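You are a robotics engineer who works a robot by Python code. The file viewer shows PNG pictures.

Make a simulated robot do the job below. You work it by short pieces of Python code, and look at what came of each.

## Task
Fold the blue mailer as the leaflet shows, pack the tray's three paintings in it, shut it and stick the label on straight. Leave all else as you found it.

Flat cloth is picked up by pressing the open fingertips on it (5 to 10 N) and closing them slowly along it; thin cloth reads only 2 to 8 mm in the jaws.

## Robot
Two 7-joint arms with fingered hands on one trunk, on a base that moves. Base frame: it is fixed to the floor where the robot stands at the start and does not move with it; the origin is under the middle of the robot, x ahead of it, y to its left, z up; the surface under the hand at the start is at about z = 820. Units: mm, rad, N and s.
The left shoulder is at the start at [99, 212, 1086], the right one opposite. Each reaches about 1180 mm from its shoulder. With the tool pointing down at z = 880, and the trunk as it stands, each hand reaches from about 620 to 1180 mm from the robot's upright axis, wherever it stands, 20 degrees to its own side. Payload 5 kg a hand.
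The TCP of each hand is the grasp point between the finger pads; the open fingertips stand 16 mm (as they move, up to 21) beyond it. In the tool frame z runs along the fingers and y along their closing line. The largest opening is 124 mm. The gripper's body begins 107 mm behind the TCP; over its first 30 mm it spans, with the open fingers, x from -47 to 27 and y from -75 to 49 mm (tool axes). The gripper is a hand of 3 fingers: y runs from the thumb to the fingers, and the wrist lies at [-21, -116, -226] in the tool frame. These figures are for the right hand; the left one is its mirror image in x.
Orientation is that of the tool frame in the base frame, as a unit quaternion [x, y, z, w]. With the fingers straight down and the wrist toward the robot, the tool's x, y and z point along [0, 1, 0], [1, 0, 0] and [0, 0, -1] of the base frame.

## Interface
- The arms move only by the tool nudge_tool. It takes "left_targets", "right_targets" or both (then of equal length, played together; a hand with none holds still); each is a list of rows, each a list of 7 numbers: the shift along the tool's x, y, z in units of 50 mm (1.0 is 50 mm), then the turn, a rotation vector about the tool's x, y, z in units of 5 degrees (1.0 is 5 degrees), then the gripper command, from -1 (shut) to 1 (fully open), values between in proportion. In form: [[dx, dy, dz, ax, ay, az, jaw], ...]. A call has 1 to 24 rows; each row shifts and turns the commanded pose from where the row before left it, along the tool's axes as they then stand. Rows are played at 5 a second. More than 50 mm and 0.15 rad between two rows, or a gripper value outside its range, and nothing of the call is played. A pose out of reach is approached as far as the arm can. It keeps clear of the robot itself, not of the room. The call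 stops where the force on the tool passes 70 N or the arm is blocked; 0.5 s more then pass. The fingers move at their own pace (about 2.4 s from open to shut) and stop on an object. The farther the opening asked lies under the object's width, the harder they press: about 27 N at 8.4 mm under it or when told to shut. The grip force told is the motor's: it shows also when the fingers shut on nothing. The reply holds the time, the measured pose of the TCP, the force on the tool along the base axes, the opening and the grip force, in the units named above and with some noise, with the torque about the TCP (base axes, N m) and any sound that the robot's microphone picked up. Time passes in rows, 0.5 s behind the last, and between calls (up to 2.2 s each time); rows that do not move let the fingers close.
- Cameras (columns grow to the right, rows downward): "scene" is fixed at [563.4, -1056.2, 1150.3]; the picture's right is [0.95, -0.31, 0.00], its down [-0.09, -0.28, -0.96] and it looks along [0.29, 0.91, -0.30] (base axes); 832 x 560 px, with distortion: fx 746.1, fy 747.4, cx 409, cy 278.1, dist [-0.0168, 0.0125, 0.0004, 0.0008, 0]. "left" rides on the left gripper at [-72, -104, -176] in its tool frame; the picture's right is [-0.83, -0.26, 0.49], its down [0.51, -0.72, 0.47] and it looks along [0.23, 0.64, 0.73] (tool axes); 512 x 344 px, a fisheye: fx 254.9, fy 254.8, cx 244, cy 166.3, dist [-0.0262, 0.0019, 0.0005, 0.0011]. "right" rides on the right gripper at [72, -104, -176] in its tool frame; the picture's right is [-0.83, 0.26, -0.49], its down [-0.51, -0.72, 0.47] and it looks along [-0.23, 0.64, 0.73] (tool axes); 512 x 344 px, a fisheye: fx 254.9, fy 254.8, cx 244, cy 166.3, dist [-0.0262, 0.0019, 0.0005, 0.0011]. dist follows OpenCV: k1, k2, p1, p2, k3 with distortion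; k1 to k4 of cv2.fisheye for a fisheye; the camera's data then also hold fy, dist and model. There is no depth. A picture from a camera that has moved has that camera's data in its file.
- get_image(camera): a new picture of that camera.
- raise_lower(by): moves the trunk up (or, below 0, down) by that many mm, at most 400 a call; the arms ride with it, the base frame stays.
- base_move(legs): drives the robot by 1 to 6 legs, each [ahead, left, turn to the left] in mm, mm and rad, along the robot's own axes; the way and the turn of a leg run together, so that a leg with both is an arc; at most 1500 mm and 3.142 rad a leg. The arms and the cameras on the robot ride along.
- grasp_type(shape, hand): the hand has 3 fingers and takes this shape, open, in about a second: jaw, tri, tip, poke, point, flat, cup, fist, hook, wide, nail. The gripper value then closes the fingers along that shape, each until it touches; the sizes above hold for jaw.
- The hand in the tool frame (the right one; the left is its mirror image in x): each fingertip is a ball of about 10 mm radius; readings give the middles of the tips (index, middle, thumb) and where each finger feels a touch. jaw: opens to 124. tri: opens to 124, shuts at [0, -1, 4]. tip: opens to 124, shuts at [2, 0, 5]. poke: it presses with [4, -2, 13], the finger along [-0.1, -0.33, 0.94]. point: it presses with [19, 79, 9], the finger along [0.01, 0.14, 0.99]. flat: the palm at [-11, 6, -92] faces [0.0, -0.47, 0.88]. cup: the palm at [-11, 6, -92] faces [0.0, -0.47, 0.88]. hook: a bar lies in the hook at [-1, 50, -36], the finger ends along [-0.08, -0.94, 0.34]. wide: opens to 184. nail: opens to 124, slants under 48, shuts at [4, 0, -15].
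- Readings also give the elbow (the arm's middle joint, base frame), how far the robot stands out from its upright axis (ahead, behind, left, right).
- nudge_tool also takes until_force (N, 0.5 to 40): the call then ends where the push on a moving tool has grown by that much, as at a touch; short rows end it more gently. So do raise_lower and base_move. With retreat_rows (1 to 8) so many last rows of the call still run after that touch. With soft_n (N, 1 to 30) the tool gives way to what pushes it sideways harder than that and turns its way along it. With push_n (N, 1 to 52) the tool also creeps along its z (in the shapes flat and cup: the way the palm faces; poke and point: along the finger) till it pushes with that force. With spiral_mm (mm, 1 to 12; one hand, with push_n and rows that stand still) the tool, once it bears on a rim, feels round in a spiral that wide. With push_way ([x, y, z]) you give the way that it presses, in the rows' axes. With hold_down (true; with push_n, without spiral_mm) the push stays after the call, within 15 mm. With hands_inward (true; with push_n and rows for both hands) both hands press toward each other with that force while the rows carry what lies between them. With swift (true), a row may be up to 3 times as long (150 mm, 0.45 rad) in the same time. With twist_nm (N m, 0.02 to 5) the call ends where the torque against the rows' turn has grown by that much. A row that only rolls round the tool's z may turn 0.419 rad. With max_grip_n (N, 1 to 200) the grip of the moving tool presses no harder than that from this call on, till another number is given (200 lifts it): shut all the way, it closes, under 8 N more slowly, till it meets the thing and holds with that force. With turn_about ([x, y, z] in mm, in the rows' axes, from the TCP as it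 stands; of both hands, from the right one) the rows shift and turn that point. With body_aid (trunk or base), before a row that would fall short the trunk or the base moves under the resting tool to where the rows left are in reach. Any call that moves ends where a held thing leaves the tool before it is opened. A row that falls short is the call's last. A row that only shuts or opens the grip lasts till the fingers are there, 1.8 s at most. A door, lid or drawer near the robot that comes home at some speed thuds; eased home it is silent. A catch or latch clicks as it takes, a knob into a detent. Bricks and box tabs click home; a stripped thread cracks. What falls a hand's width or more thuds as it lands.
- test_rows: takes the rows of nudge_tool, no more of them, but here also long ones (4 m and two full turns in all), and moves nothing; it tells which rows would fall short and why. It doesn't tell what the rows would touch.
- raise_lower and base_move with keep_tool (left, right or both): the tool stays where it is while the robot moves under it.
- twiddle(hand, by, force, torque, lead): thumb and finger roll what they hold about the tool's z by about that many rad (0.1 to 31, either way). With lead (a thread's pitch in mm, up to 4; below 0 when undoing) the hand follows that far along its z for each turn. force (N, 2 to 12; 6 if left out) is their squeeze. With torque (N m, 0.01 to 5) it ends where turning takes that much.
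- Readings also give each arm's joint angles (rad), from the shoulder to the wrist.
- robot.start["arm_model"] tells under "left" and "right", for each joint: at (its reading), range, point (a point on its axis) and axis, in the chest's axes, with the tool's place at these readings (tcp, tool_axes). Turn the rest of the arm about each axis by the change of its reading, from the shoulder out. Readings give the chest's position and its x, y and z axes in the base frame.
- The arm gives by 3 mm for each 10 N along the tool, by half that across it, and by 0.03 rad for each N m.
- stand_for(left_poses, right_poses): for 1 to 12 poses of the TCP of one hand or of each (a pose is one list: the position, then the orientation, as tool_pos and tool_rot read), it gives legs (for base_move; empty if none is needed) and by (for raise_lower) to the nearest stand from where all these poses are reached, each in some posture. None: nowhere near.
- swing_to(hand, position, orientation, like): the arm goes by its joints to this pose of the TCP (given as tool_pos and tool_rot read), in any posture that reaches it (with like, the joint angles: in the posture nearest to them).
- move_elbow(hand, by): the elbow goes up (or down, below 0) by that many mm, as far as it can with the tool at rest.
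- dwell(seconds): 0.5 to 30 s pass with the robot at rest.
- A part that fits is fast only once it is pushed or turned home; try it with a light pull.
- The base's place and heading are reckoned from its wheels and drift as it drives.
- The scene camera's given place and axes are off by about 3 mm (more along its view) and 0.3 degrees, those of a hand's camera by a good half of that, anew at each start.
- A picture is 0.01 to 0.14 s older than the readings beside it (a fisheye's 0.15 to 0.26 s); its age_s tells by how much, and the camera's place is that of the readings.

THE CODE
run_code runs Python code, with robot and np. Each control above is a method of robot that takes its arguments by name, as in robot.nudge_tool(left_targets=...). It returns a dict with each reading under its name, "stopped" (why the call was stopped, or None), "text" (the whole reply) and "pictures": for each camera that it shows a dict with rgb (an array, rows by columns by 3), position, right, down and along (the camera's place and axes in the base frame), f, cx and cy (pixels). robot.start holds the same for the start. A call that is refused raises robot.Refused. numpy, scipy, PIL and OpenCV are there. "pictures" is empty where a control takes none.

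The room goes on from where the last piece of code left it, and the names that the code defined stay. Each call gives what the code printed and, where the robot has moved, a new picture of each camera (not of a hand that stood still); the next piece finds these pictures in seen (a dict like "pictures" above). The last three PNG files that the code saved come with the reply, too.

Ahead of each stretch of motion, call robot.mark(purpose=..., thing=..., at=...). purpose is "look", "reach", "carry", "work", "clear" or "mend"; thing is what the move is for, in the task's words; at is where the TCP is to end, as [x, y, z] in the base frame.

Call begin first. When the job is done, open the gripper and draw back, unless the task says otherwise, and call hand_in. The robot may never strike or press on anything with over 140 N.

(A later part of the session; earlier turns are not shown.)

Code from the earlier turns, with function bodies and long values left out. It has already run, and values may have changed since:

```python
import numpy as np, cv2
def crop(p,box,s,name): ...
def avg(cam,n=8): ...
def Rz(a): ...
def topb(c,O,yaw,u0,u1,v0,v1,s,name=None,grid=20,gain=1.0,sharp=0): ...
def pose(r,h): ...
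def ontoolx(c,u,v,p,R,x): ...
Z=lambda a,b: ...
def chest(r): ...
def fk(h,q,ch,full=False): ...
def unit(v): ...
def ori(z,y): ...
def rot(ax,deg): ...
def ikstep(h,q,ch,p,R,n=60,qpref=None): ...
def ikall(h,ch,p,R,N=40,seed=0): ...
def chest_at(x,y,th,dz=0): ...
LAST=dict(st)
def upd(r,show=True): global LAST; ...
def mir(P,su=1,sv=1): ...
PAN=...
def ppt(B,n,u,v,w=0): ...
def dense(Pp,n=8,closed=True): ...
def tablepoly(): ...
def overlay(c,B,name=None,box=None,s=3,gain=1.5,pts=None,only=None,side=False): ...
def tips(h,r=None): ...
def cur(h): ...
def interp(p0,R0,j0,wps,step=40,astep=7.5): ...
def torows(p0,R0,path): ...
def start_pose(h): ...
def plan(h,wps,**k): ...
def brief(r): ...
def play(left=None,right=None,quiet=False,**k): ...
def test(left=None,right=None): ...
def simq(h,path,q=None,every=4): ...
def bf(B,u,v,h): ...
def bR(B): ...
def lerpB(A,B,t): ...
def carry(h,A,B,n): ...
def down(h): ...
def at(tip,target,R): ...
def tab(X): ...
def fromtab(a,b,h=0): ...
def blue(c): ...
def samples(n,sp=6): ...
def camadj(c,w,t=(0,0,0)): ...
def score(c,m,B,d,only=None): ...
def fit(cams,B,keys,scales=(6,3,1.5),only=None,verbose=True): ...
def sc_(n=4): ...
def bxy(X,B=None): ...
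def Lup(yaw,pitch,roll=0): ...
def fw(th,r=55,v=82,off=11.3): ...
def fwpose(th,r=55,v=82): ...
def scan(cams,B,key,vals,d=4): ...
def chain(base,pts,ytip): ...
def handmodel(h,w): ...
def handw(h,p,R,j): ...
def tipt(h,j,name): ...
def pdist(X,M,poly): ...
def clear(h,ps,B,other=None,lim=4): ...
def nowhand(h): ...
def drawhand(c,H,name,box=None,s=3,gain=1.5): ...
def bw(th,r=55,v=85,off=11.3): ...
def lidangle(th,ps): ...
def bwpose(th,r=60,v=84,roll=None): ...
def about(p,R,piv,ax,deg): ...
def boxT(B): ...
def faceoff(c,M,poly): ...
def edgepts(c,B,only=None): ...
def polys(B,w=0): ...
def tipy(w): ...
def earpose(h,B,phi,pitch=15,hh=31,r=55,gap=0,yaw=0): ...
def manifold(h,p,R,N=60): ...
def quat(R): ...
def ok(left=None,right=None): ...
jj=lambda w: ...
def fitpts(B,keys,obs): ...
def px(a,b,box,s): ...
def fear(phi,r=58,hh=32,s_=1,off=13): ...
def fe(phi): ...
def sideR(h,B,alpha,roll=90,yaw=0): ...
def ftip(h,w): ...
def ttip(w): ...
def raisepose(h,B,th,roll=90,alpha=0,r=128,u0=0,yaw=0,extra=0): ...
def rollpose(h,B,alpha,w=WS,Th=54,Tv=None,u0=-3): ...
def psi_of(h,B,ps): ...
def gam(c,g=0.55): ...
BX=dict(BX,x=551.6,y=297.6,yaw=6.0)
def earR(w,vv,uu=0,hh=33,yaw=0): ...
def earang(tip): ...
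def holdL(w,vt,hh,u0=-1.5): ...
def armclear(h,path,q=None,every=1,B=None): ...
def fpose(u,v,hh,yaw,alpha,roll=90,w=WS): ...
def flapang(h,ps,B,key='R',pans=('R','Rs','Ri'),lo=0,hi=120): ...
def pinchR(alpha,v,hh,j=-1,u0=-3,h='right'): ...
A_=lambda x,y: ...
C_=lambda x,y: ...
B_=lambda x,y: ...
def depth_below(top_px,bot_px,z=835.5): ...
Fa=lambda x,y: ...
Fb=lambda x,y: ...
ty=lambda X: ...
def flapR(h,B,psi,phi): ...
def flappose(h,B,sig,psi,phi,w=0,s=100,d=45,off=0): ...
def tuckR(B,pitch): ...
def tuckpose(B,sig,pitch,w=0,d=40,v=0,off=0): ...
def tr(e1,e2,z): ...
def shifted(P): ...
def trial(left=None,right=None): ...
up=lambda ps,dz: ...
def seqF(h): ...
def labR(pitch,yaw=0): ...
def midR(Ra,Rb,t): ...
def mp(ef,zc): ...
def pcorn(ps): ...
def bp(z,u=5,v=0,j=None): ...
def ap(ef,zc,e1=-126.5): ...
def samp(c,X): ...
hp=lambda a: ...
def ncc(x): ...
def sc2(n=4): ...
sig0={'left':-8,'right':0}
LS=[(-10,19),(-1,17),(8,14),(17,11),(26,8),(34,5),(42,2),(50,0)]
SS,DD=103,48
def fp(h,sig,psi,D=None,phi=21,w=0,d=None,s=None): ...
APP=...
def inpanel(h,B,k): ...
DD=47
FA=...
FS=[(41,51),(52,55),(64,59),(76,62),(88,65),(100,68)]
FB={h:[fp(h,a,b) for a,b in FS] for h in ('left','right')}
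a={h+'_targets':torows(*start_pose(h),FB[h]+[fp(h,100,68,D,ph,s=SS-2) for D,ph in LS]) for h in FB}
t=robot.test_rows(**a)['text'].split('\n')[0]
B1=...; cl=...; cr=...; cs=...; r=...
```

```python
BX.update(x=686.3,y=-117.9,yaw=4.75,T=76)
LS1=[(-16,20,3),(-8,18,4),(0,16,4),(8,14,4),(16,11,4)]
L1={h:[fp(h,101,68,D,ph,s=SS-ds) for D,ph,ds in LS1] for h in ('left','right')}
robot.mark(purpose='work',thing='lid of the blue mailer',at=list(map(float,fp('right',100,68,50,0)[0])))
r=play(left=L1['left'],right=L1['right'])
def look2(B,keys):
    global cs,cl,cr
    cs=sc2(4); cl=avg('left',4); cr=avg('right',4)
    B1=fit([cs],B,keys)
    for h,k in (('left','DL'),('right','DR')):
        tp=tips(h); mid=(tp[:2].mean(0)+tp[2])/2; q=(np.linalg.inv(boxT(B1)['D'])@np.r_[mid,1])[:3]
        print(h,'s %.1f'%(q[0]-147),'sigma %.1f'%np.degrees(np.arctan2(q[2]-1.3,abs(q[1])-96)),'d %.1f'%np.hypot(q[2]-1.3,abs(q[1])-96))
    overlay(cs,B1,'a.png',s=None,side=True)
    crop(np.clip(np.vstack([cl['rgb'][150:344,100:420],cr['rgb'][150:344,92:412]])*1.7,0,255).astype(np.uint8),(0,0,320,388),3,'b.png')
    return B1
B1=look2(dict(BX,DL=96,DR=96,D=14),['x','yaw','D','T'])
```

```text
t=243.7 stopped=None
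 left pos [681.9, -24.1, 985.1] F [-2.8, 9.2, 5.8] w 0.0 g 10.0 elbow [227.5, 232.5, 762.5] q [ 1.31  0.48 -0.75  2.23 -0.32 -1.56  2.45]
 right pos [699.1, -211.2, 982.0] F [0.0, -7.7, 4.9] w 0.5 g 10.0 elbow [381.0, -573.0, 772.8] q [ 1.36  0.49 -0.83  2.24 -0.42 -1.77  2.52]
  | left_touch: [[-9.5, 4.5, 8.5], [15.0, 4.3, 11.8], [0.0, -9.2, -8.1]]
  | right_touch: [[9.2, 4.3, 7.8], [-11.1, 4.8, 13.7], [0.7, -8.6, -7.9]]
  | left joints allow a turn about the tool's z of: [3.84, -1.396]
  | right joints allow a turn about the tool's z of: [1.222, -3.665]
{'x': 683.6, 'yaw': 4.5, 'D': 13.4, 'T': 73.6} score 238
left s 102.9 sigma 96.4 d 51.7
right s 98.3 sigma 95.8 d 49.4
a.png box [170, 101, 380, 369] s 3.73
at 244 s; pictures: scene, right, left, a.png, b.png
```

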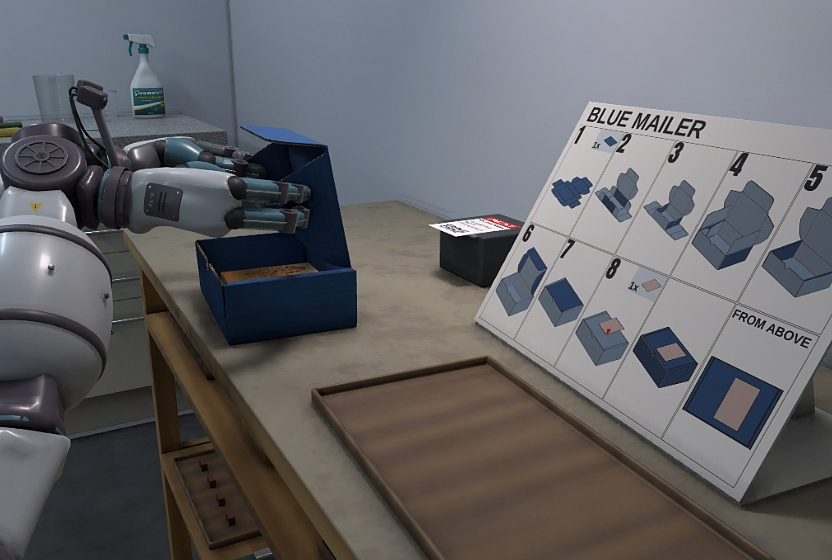

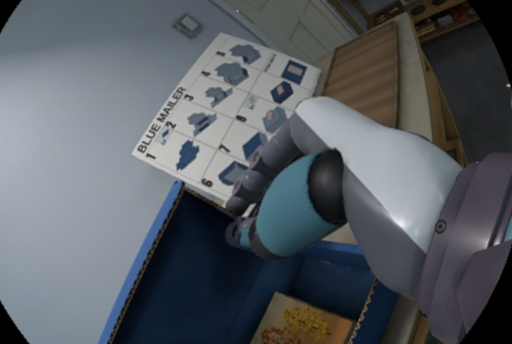

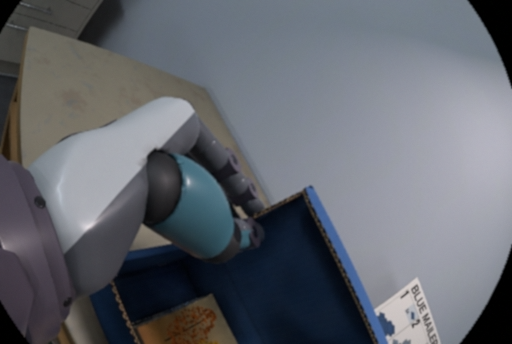

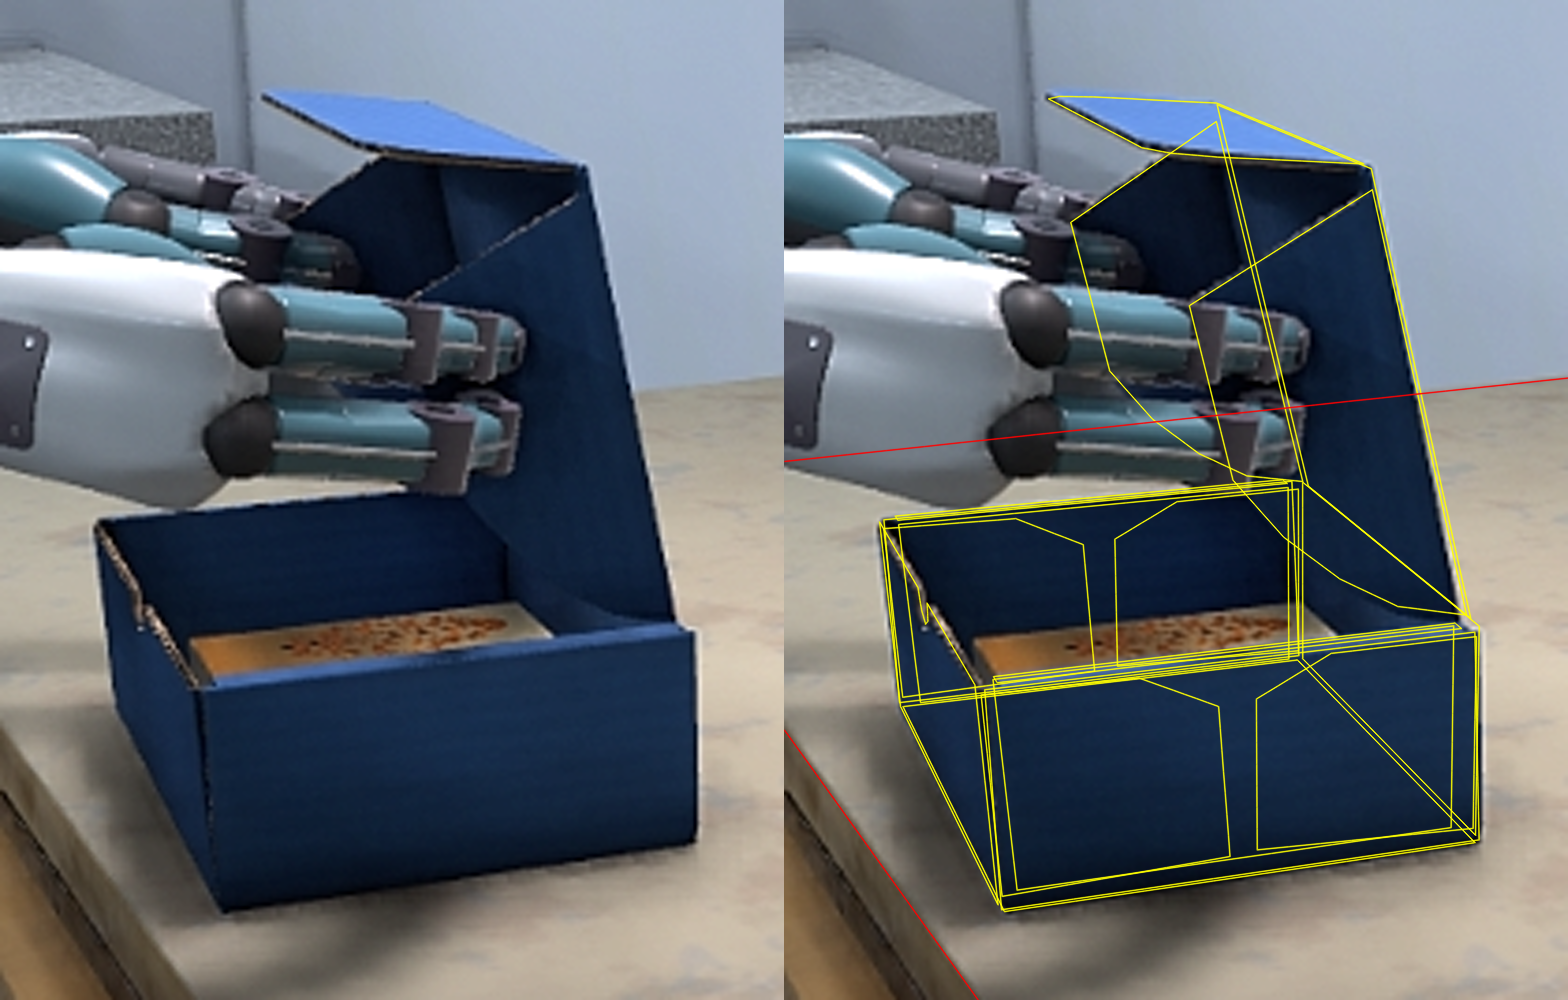

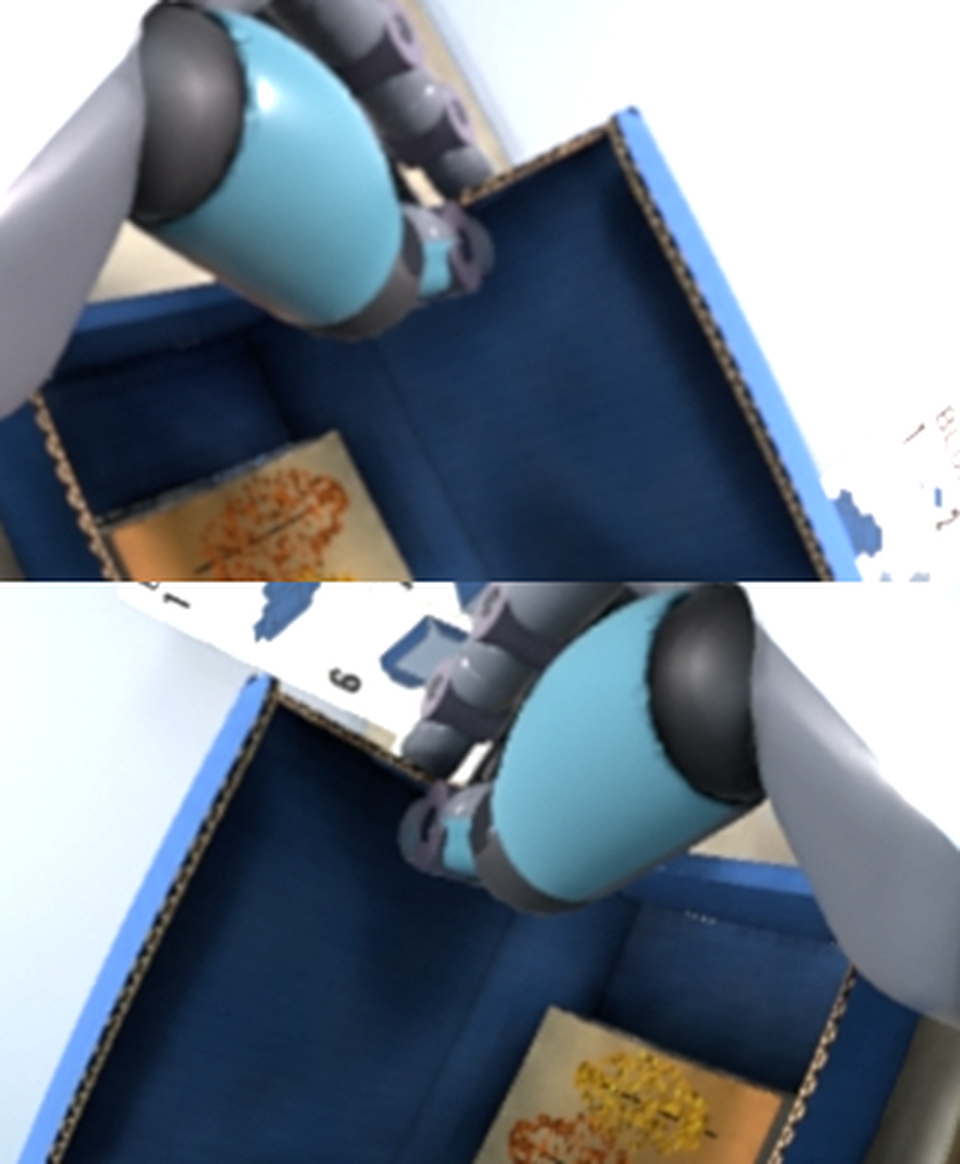

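```python
B1=fit([cs],dict(B1,B=89.8,D=11.5),['x','yaw','D','T'])
BX.update(x=B1['x'],yaw=B1['yaw'],B=89.8,D=B1['D'],T=74.5,DL=96,DR=96)
def lidmove(h,B,Ds,phis,ds):
    p,R=start_pose(h); X=p+R@[0,0,3.5]; q=(np.linalg.inv(boxT(B)['D'])@np.r_[X,1])
    out=[]
    for D,ph,e in zip(Ds,phis,ds):
        Rr=flapR(h,B,68,ph); Y=(boxT(dict(B,D=D))['D']@(q+[e,0,0,0]))[:3]; out.append((at([0,0,3.5],Y,Rr),Rr,-1))
    return out
L2={h:lidmove(h,BX,[18,24,30,36],[9,7,5,3.5],[1.5,2,2,2]) for h in ('left','right')}
print(ok(left=L2['left'],right=L2['right']))
r=play(left=L2['left'],right=L2['right'])
B1=look2(dict(BX,D=35),['x','yaw','D','T'])
```

```text
{'x': 683.7, 'yaw': 4.5, 'D': 10.4, 'T': 75.1} score 238
True
t=244.9 stopped=None
 left pos [651.6, -27.1, 949.9] F [-2.9, 7.4, 2.5] w 0.3 g 10.2 elbow [178.7, 248.3, 734.0] q [ 1.18  0.54 -0.81  2.26 -0.53 -1.44  2.59]
 right pos [668.5, -212.0, 947.1] F [1.9, -7.8, 2.2] w 0.6 g 9.4 elbow [332.5, -590.0, 731.8] q [ 1.2   0.5  -0.86  2.26 -0.66 -1.65  2.6 ]
  | left_touch: [[-9.9, 2.4, 9.1], [14.0, 1.7, 9.2], [-1.1, -9.0, -9.1]]
  | right_touch: [[8.9, 4.4, 7.9], [-10.9, 5.1, 13.9], [0.3, -8.4, -7.3]]
  | left joints allow a turn about the tool's z of: [4.189, -1.745]
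  | right joints allow a turn about the tool's z of: [1.92, -4.014]
{'x': 684.1, 'yaw': 4.6, 'D': 33.8, 'T': 75.3} score 202
left s 100.9 sigma 97.0 d 51.0
right s 96.9 sigma 97.7 d 51.1
a.png box [170, 121, 381, 369] s 4.03
at 245 s; pictures: scene, right, left, a.png, b.png
```

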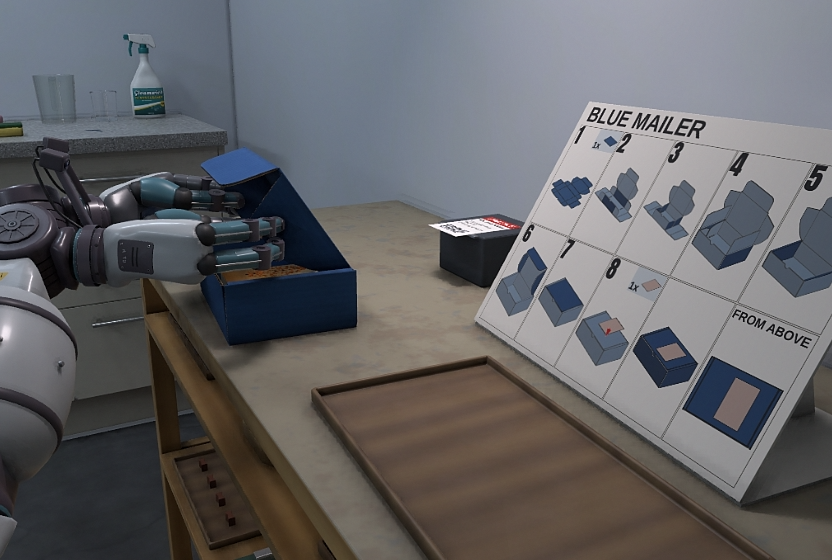

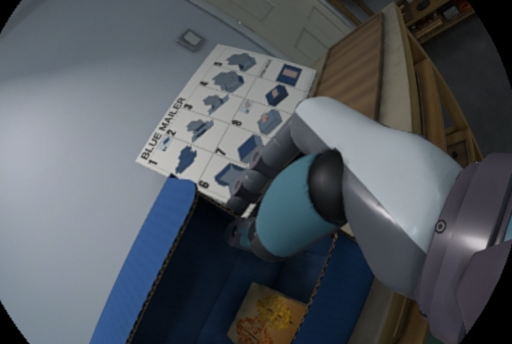

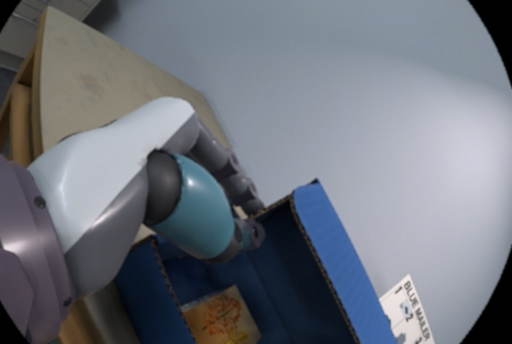

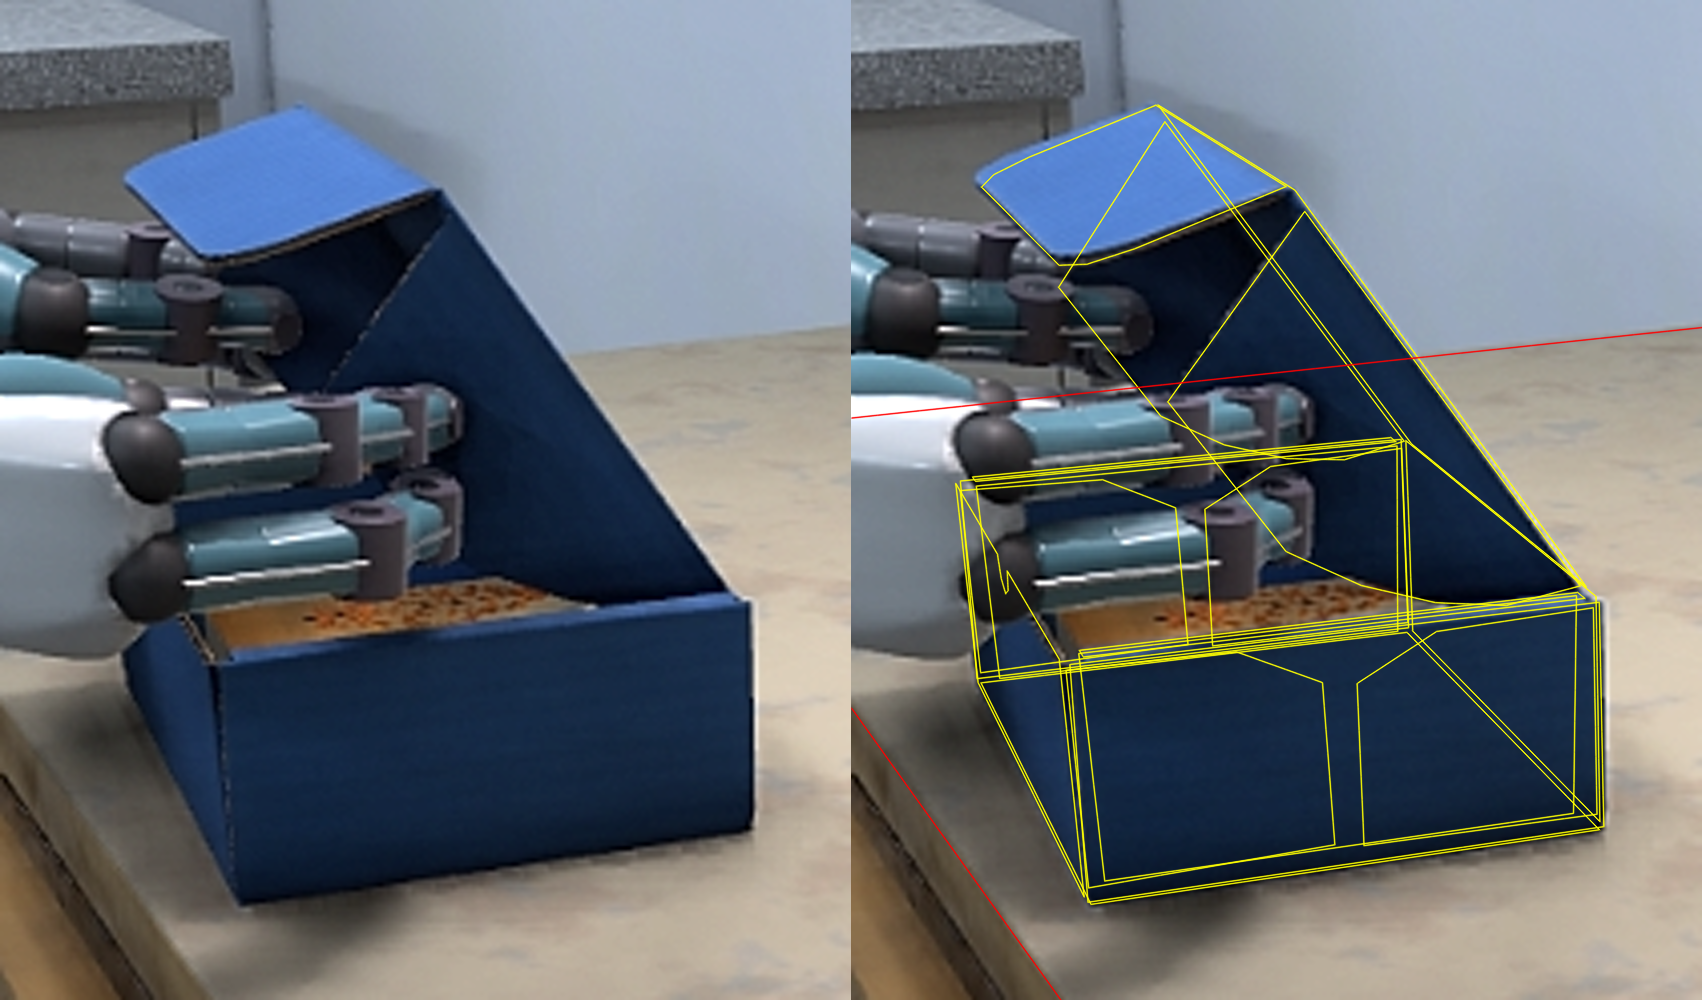

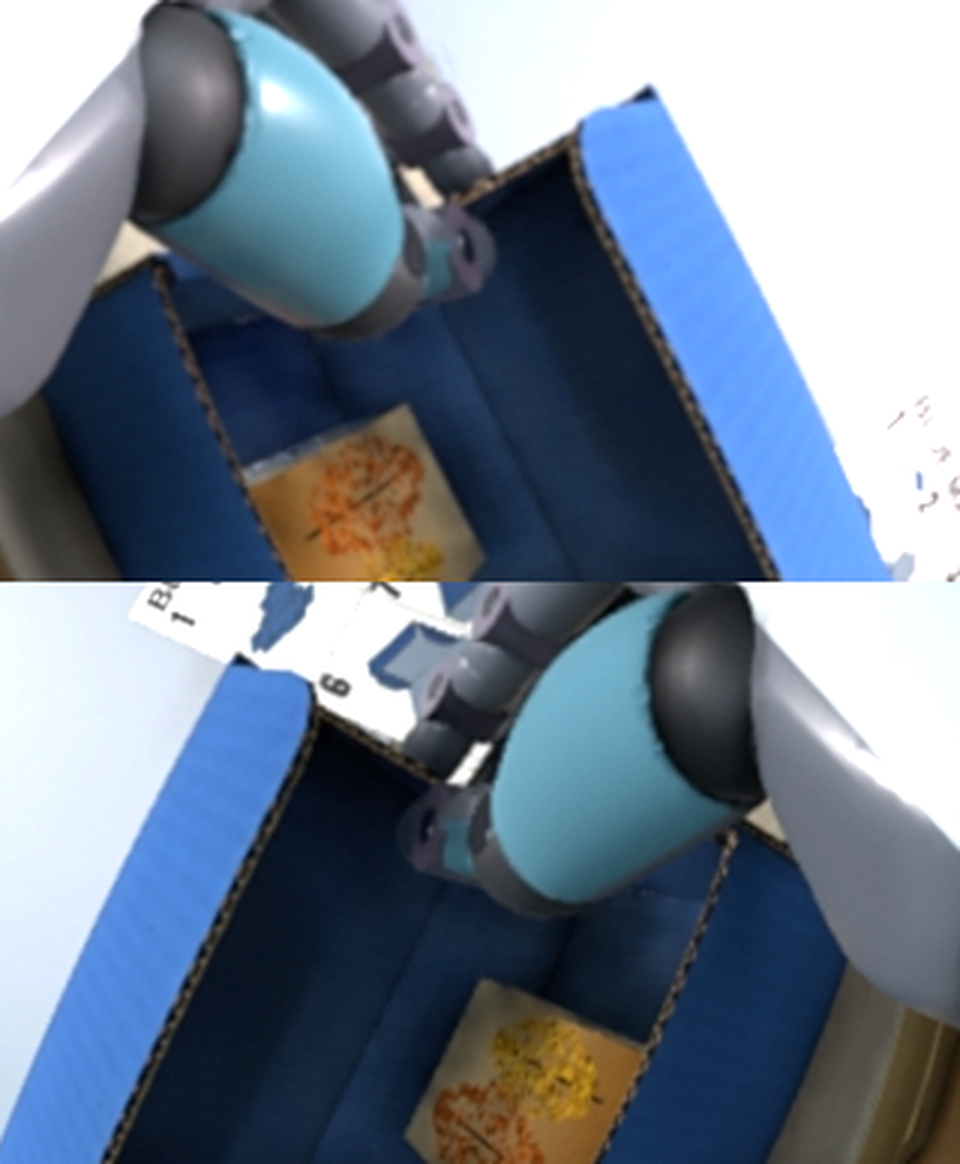

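```python
print(PAN)
B1=look2(B1,['x','yaw','D','T'])
print(B1)
brief(LAST)
crop(cs['rgb'],(0,0,832,560),1.5,'c.png')
```

```text
{'base': (None, None, None, [(-76, -107.5), (76, -107.5), (76, 107.5), (-76, 107.5)]), 'F': ('base', (-76, 0), (-1, 0), [(-76, -104.3), (-76, 104.3), (-147, 104.3), (-147, 10), (-140, 7), (-137, 0), (-140, -7), (-147, -10), (-147, -104.3)]), 'B': ('base', (76, 0), (1, 0), [(76, -104.3), (147, -104.3), (147, 104.3), (76, 104.3)]), 'FL': ('F', (0, 104.3), (0, 1), [(-79, 104.3), (-144, 104.3), (-142, 152), (-129, 176), (-79, 176)]), 'FR': ('F', (0, -104.3), (0, -1), [(-79, -104.3), (-144, -104.3), (-142, -152), (-129, -176), (-79, -176)]), 'BL': ('B', (0, 104.3), (0, 1), [(79, 104.3), (144, 104.3), (142, 152), (129, 176), (79, 176)]), 'BR': ('B', (0, -104.3), (0, -1), [(79, -104.3), (144, -104.3), (142, -152), (129, -176), (79, -176)]), 'D': ('B', (147, 0), (1, 0), [(147, -96), (295, -96), (295, 96), (147, 96)]), 'DL': ('D', (0, 96), (0, 1), [(149, 96), (289, 96), (268, 158), (212, 158), (190, 147), (172, 133), (158, 117)]), 'DR': ('D', (0, -96), (0, -1), [(149, -96), (289, -96), (268, -158), (212, -158), (190, -147), (172, -133), (158, -117)]), 'T': ('D', (295, 0), (1, 0), [(295, -92), (340, -91), (353, -86), (359, -74), (359, 74), (353, 86), (340, 91), (295, 92)]), 'L': ('base', (0, 107.5), (0, 1), [(-77, 107.5), (77, 107.5), (77, 178), (-77, 178)]), 'Ls': ('L', (0, 178), (0, 1), [(-73, 178), (73, 178), (73, 184.5), (-73, 184.5)]), 'Li': ('Ls', (0, 184.5), (0, 1), [(-73, 184.5), (73, 184.5), (70.5, 253), (-70.5, 253)]), 'R': ('base', (0, -107.5), (0, -1), [(-77, -107.5), (77, -107.5), (77, -178), (-77, -178)]), 'Rs': ('R', (0, -178), (0, -1), [(-73, -178), (73, -178), (73, -184.5), (-73, -184.5)]), 'Ri': ('Rs', (0, -184.5), (0, -1), [(-73, -184.5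), (73, -184.5), (70.5, -253), (-70.5, -253)])}
{'x': 684.1, 'yaw': 4.5, 'D': 33.8, 'T': 75.3} score 202
left s 100.9 sigma 97.0 d 51.1
right s 96.9 sigma 97.7 d 51.1
a.png box [170, 121, 381, 369] s 4.03
{'x': 684.0784639176152, 'y': -117.9, 'z': 820.7, 'yaw': 4.522088996625159, 'F': 88.54419679286143, 'FL': 91, 'FR': 91, 'B': 89.8, 'D': 33.829665906415215, 'DL': 96, 'BL': 91, 'L': 90, 'Ls': 90, 'Li': 90, 'BR': 91, 'R': 90, 'Rs': 90, 'Ri': 90, 'DR': 96, 'T': 75.31611287713152}
t=244.9 stopped=None
 left pos [651.6, -27.1, 949.9] F [-2.9, 7.4, 2.5] w 0.3 g 10.2 elbow [178.7, 248.3, 734.0] q [ 1.18  0.54 -0.81  2.26 -0.53 -1.44  2.59]
 right pos [668.5, -212.0, 947.1] F [1.9, -7.8, 2.2] w 0.6 g 9.4 elbow [332.5, -590.0, 731.8] q [ 1.2   0.5  -0.86  2.26 -0.66 -1.65  2.6 ]
  | left_touch: [[-9.9, 2.4, 9.1], [14.0, 1.7, 9.2], [-1.1, -9.0, -9.1]]
  | right_touch: [[8.9, 4.4, 7.9], [-10.9, 5.1, 13.9], [0.3, -8.4, -7.3]]
  | left joints allow a turn about the tool's z of: [4.189, -1.745]
  | right joints allow a turn about the tool's z of: [1.92, -4.014]
at 245 s; pictures: a.png, b.png, c.png
```

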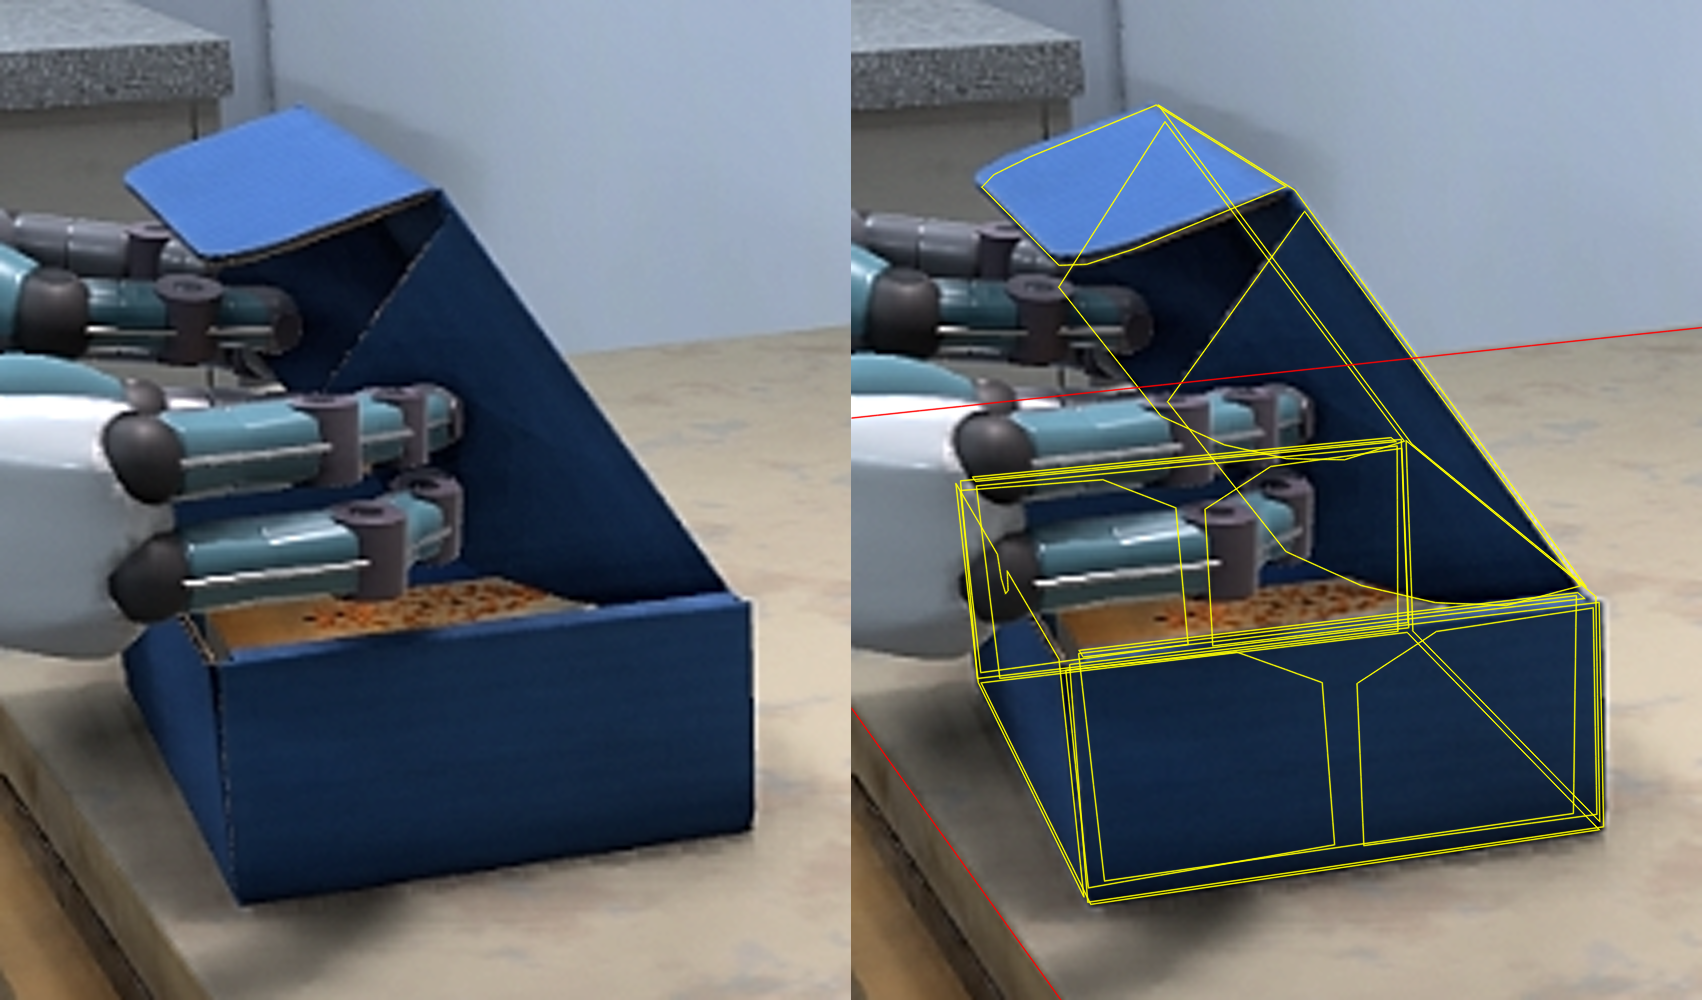

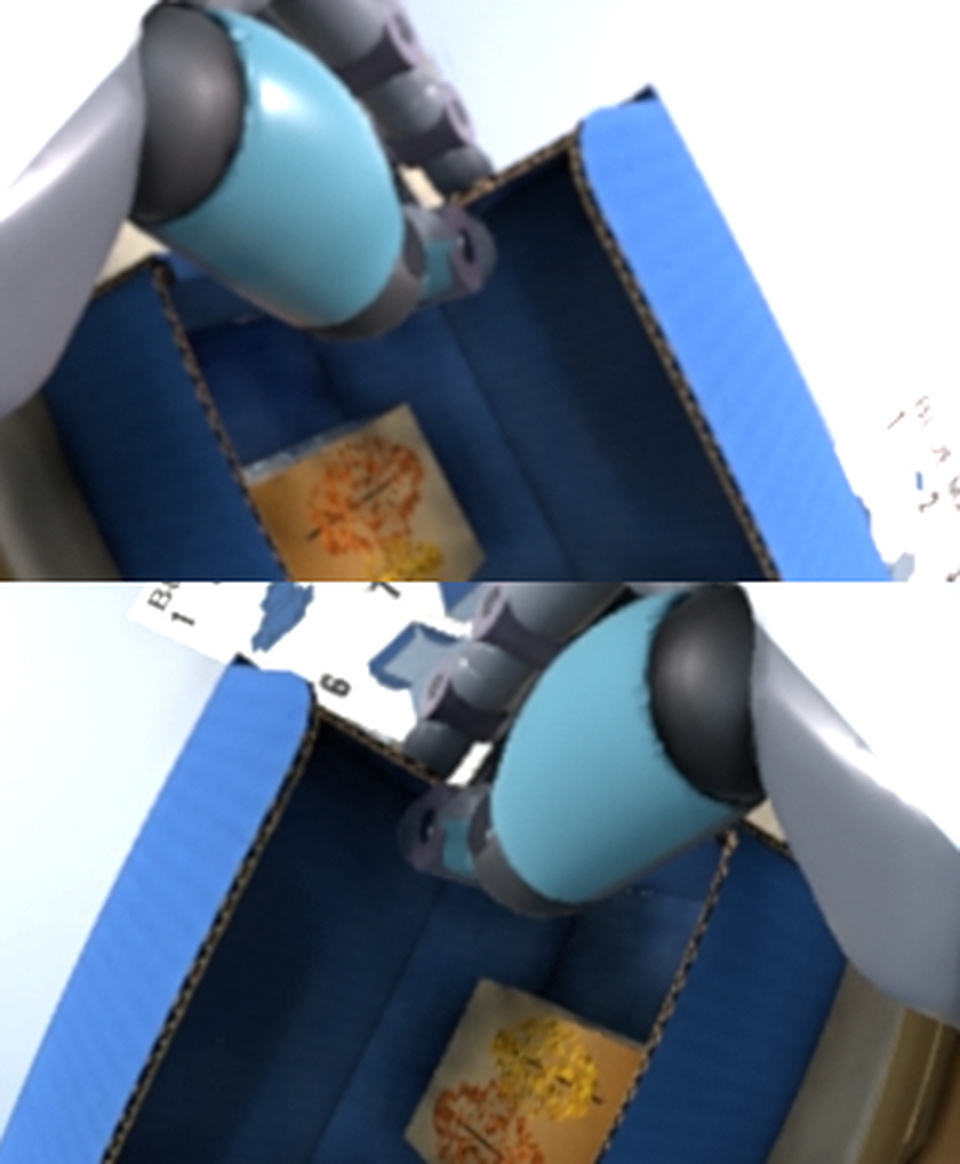

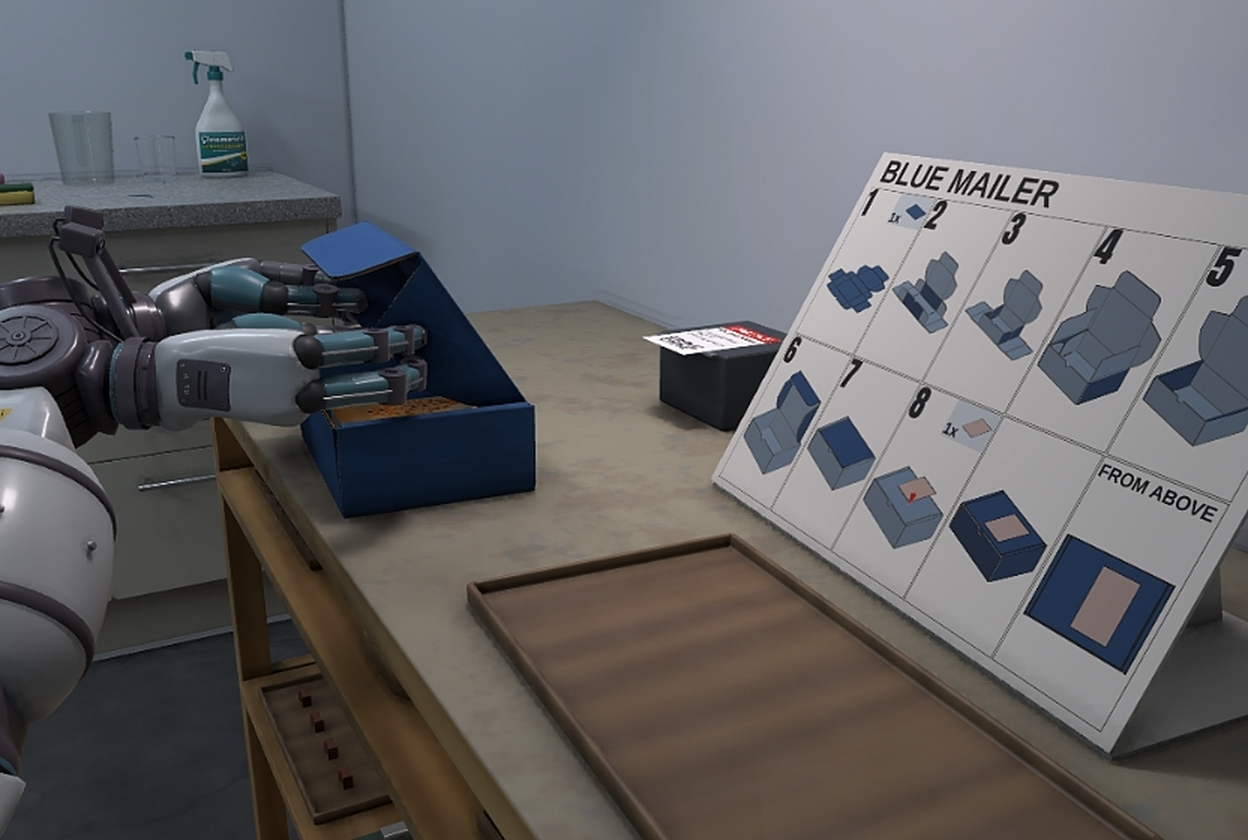

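```python
BX=dict(B1,DL=97,DR=97)
def clear2(h,ps,B,lim=6,skip=()):
    return [x for x in clear(h,ps,B,lim=lim) if not any(x.split(' ')[0].endswith('-'+k) for k in skip)]
print({h:np.round(start_pose(h)[0]-cur(h)[0],1) for h in ('left','right')})
for h in ('left','right'):
    dp=start_pose(h)[0]-cur(h)[0]
    for D,ph,e in ((38,2,0),(42,0,0),(45,0,0),(48,0,0),(50,0,0),(48,-5,0)):
        p,R,j=lidmove(h,BX,[D],[ph],[e])[0]
        print(h,D,ph,np.round(p-dp,1),clear2(h,(p-dp,R,-1),dict(BX,D=D),lim=8,skip=('DL','DR')))
for D in (34,38,42,45,48,50,55,60,65,70):
    Bd=dict(BX,D=D)
    pts=[(158,117),(172,133),(190,147),(212,158),(268,158),(289,96)]
    print(D,[tuple(np.round((np.linalg.inv(boxT(Bd)['base'])@np.r_[ppt(Bd,'DL',*q),1])[[0,2]]).astype(int)) for q in pts], 'tuck tip',np.round((np.linalg.inv(boxT(Bd)['base'])@np.r_[ppt(Bd,'T',359,0),1])[[0,2]]))
```

```text
{'left': array([ 2.6, -3.4, -5.9]), 'right': array([ 0.5,  2.9, -2.9])}
left 38 2 [648.2 -27.4 942.7] []
left 42 0 [645.4 -27.6 935.6] []
left 45 0 [643.6 -27.7 930.2] []
left 48 0 [642.1 -27.8 924.7] ['middle-L 6', 'middle-Ls 4', 'middle-Li 8', 'middletip-L 7', 'middletip-Ls 4', 'middletip-Li 6']
left 50 0 [641.3 -27.9 921. ] ['middle-FL 6', 'middle-L 2', 'middle-Ls -0', 'middle-Li 4', 'middletip-FL 6', 'middletip-L 4', 'middletip-Ls -0', 'middletip-Li 2']
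left 48 -5 [642.1 -27.8 924.4] ['middle-L 6', 'middle-Ls 4', 'middle-Li 8', 'middletip-L 8', 'middletip-Ls 4', 'middletip-Li 7']
right 38 2 [ 665.  -212.3  940. ] []
right 42 0 [ 662.2 -212.5  932.8] []
right 45 0 [ 660.4 -212.6  927.5] ['middle-Rs 6', 'middletip-Rs 6']
right 48 0 [ 658.9 -212.8  922. ] ['middle-FR 7', 'middle-R 4', 'middle-Rs 1', 'middle-Ri 5', 'middletip-FR 8', 'middletip-R 5', 'middletip-Rs 1', 'middletip-Ri 4']
right 50 0 [ 658.1 -212.8  918.4] ['middle-FR 3', 'middle-R -0', 'middle-Rs -3', 'middle-Ri 2', 'middletip-FR 4', 'middletip-R 2', 'middletip-Rs -3', 'middletip-Ri -0']
right 48 -5 [ 658.9 -212.8  921.7] ['middle-FR 8', 'middle-R 4', 'middle-Rs 1', 'middle-Ri 5', 'middletip-R 6', 'middletip-Rs 1', 'middletip-Ri 4']
34 [(np.int64(53), np.int64(70)), (np.int64(32), np.int64(73)), (np.int64(10), np.int64(80)), (np.int64(-11), np.int64(92)), (np.int64(-42), np.int64(139)), (np.int64(-3), np.int64(190))] tuck tip [-67. 176.]
38 [(np.int64(53), np.int64(68)), (np.int64(32), np.int64(69)), (np.int64(10), np.int64(75)), (np.int64(-12), np.int64(86)), (np.int64(-47), np.int64(130)), (np.int64(-11), np.int64(184))] tuck tip [-74. 165.]
42 [(np.int64(53), np.int64(67)), (np.int64(32), np.int64(66)), (np.int64(10), np.int64(71)), (np.int64(-13), np.int64(80)), (np.int64(-50), np.int64(121)), (np.int64(-19), np.int64(178))] tuck tip [-80. 155.]
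45 [(np.int64(54), np.int64(65)), (np.int64(32), np.int64(64)), (np.int64(10), np.int64(67)), (np.int64(-13), np.int64(75)), (np.int64(-53), np.int64(115)), (np.int64(-24), np.int64(173))] tuck tip [-84. 146.]
48 [(np.int64(54), np.int64(64)), (np.int64(33), np.int64(62)), (np.int64(10), np.int64(64)), (np.int64(-13), np.int64(70)), (np.int64(-55), np.int64(108)), (np.int64(-29), np.int64(168))] tuck tip [-88. 138.]
50 [(np.int64(54), np.int64(63)), (np.int64(33), np.int64(60)), (np.int64(11), np.int64(61)), (np.int64(-13), np.int64(67)), (np.int64(-56), np.int64(103)), (np.int64(-32), np.int64(164))] tuck tip [-90. 132.]
55 [(np.int64(55), np.int64(61)), (np.int64(35), np.int64(57)), (np.int64(12), np.int64(56)), (np.int64(-12), np.int64(59)), (np.int64(-58), np.int64(92)), (np.int64(-40), np.int64(154))] tuck tip [-94. 117.]
60 [(np.int64(56), np.int64(60)), (np.int64(36), np.int64(53)), (np.int64(14), np.int64(50)), (np.int64(-11), np.int64(52)), (np.int64(-59), np.int64(80)), (np.int64(-47), np.int64(144))] tuck tip [-98. 102.]
65 [(np.int64(57), np.int64(58)), (np.int64(38), np.int64(50)), (np.int64(16), np.int64(45)), (np.int64(-9), np.int64(44)), (np.int64(-60), np.int64(68)), (np.int64(-52), np.int64(133))] tuck tip [-100.   87.]
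70 [(np.int64(59), np.int64(56)), (np.int64(40), np.int64(46)), (np.int64(18), np.int64(39)), (np.int64(-6), np.int64(37)), (np.int64(-59), np.int64(56)), (np.int64(-57), np.int64(121))] tuck tip [-100.   72.]
at 245 s; pictures: none, as the robot has not moved
```

```python
P={}
for h in ('left','right'):
    s_=1 if h=='left' else -1; vv=bR(BX)[:,1]*s_
    L_=lidmove(h,BX,[37.5,41,44,45.5,46,46],[2.5,1.5,0.5,0,0,0],[0]*6)
    P[h]=[(p+vv*o,R,j) for (p,R,j),o in zip(L_,[0,0,1,4,8,9])]
if ok(**P):
    robot.mark(purpose='work',thing='lid and dust flaps of the blue mailer',at=list(map(float,P['right'][-1][0])))
    r=play(**P)
    B1=look2(dict(BX,D=46),['x','yaw','D','T'])
```

```text
t=246.3 stopped=None
 left pos [642.8, -21.1, 926.9] F [-2.2, 3.6, 3.4] w 0.4 g 10.1 elbow [144.1, 256.7, 728.2] q [ 1.12  0.57 -0.82  2.25 -0.62 -1.36  2.67]
 right pos [659.8, -218.9, 923.3] F [-0.1, -1.8, 1.0] w 0.5 g 10.2 elbow [307.8, -610.0, 725.0] q [ 1.14  0.54 -0.89  2.26 -0.75 -1.58  2.68]
  | left_touch: [[-8.9, 0.9, 7.9], [15.1, 1.7, 6.5], [-1.1, -5.9, -3.1]]
  | right_touch: [[7.4, 1.5, 8.2], [-14.9, 2.2, 8.5], [0.7, -6.0, -4.1]]
  | left joints allow a turn about the tool's z of: [5.76, -2.094]
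  | right joints allow a turn about the tool's z of: [1.92, -2.967]
{'x': 684.8, 'yaw': 3.9, 'D': 45.8, 'T': 74.4} score 203
left s 100.3 sigma 89.5 d 52.4
right s 95.2 sigma 89.9 d 52.5
a.png box [165, 137, 381, 369] s 4.31
at 246 s; pictures: scene, right, left, a.png, b.png
```

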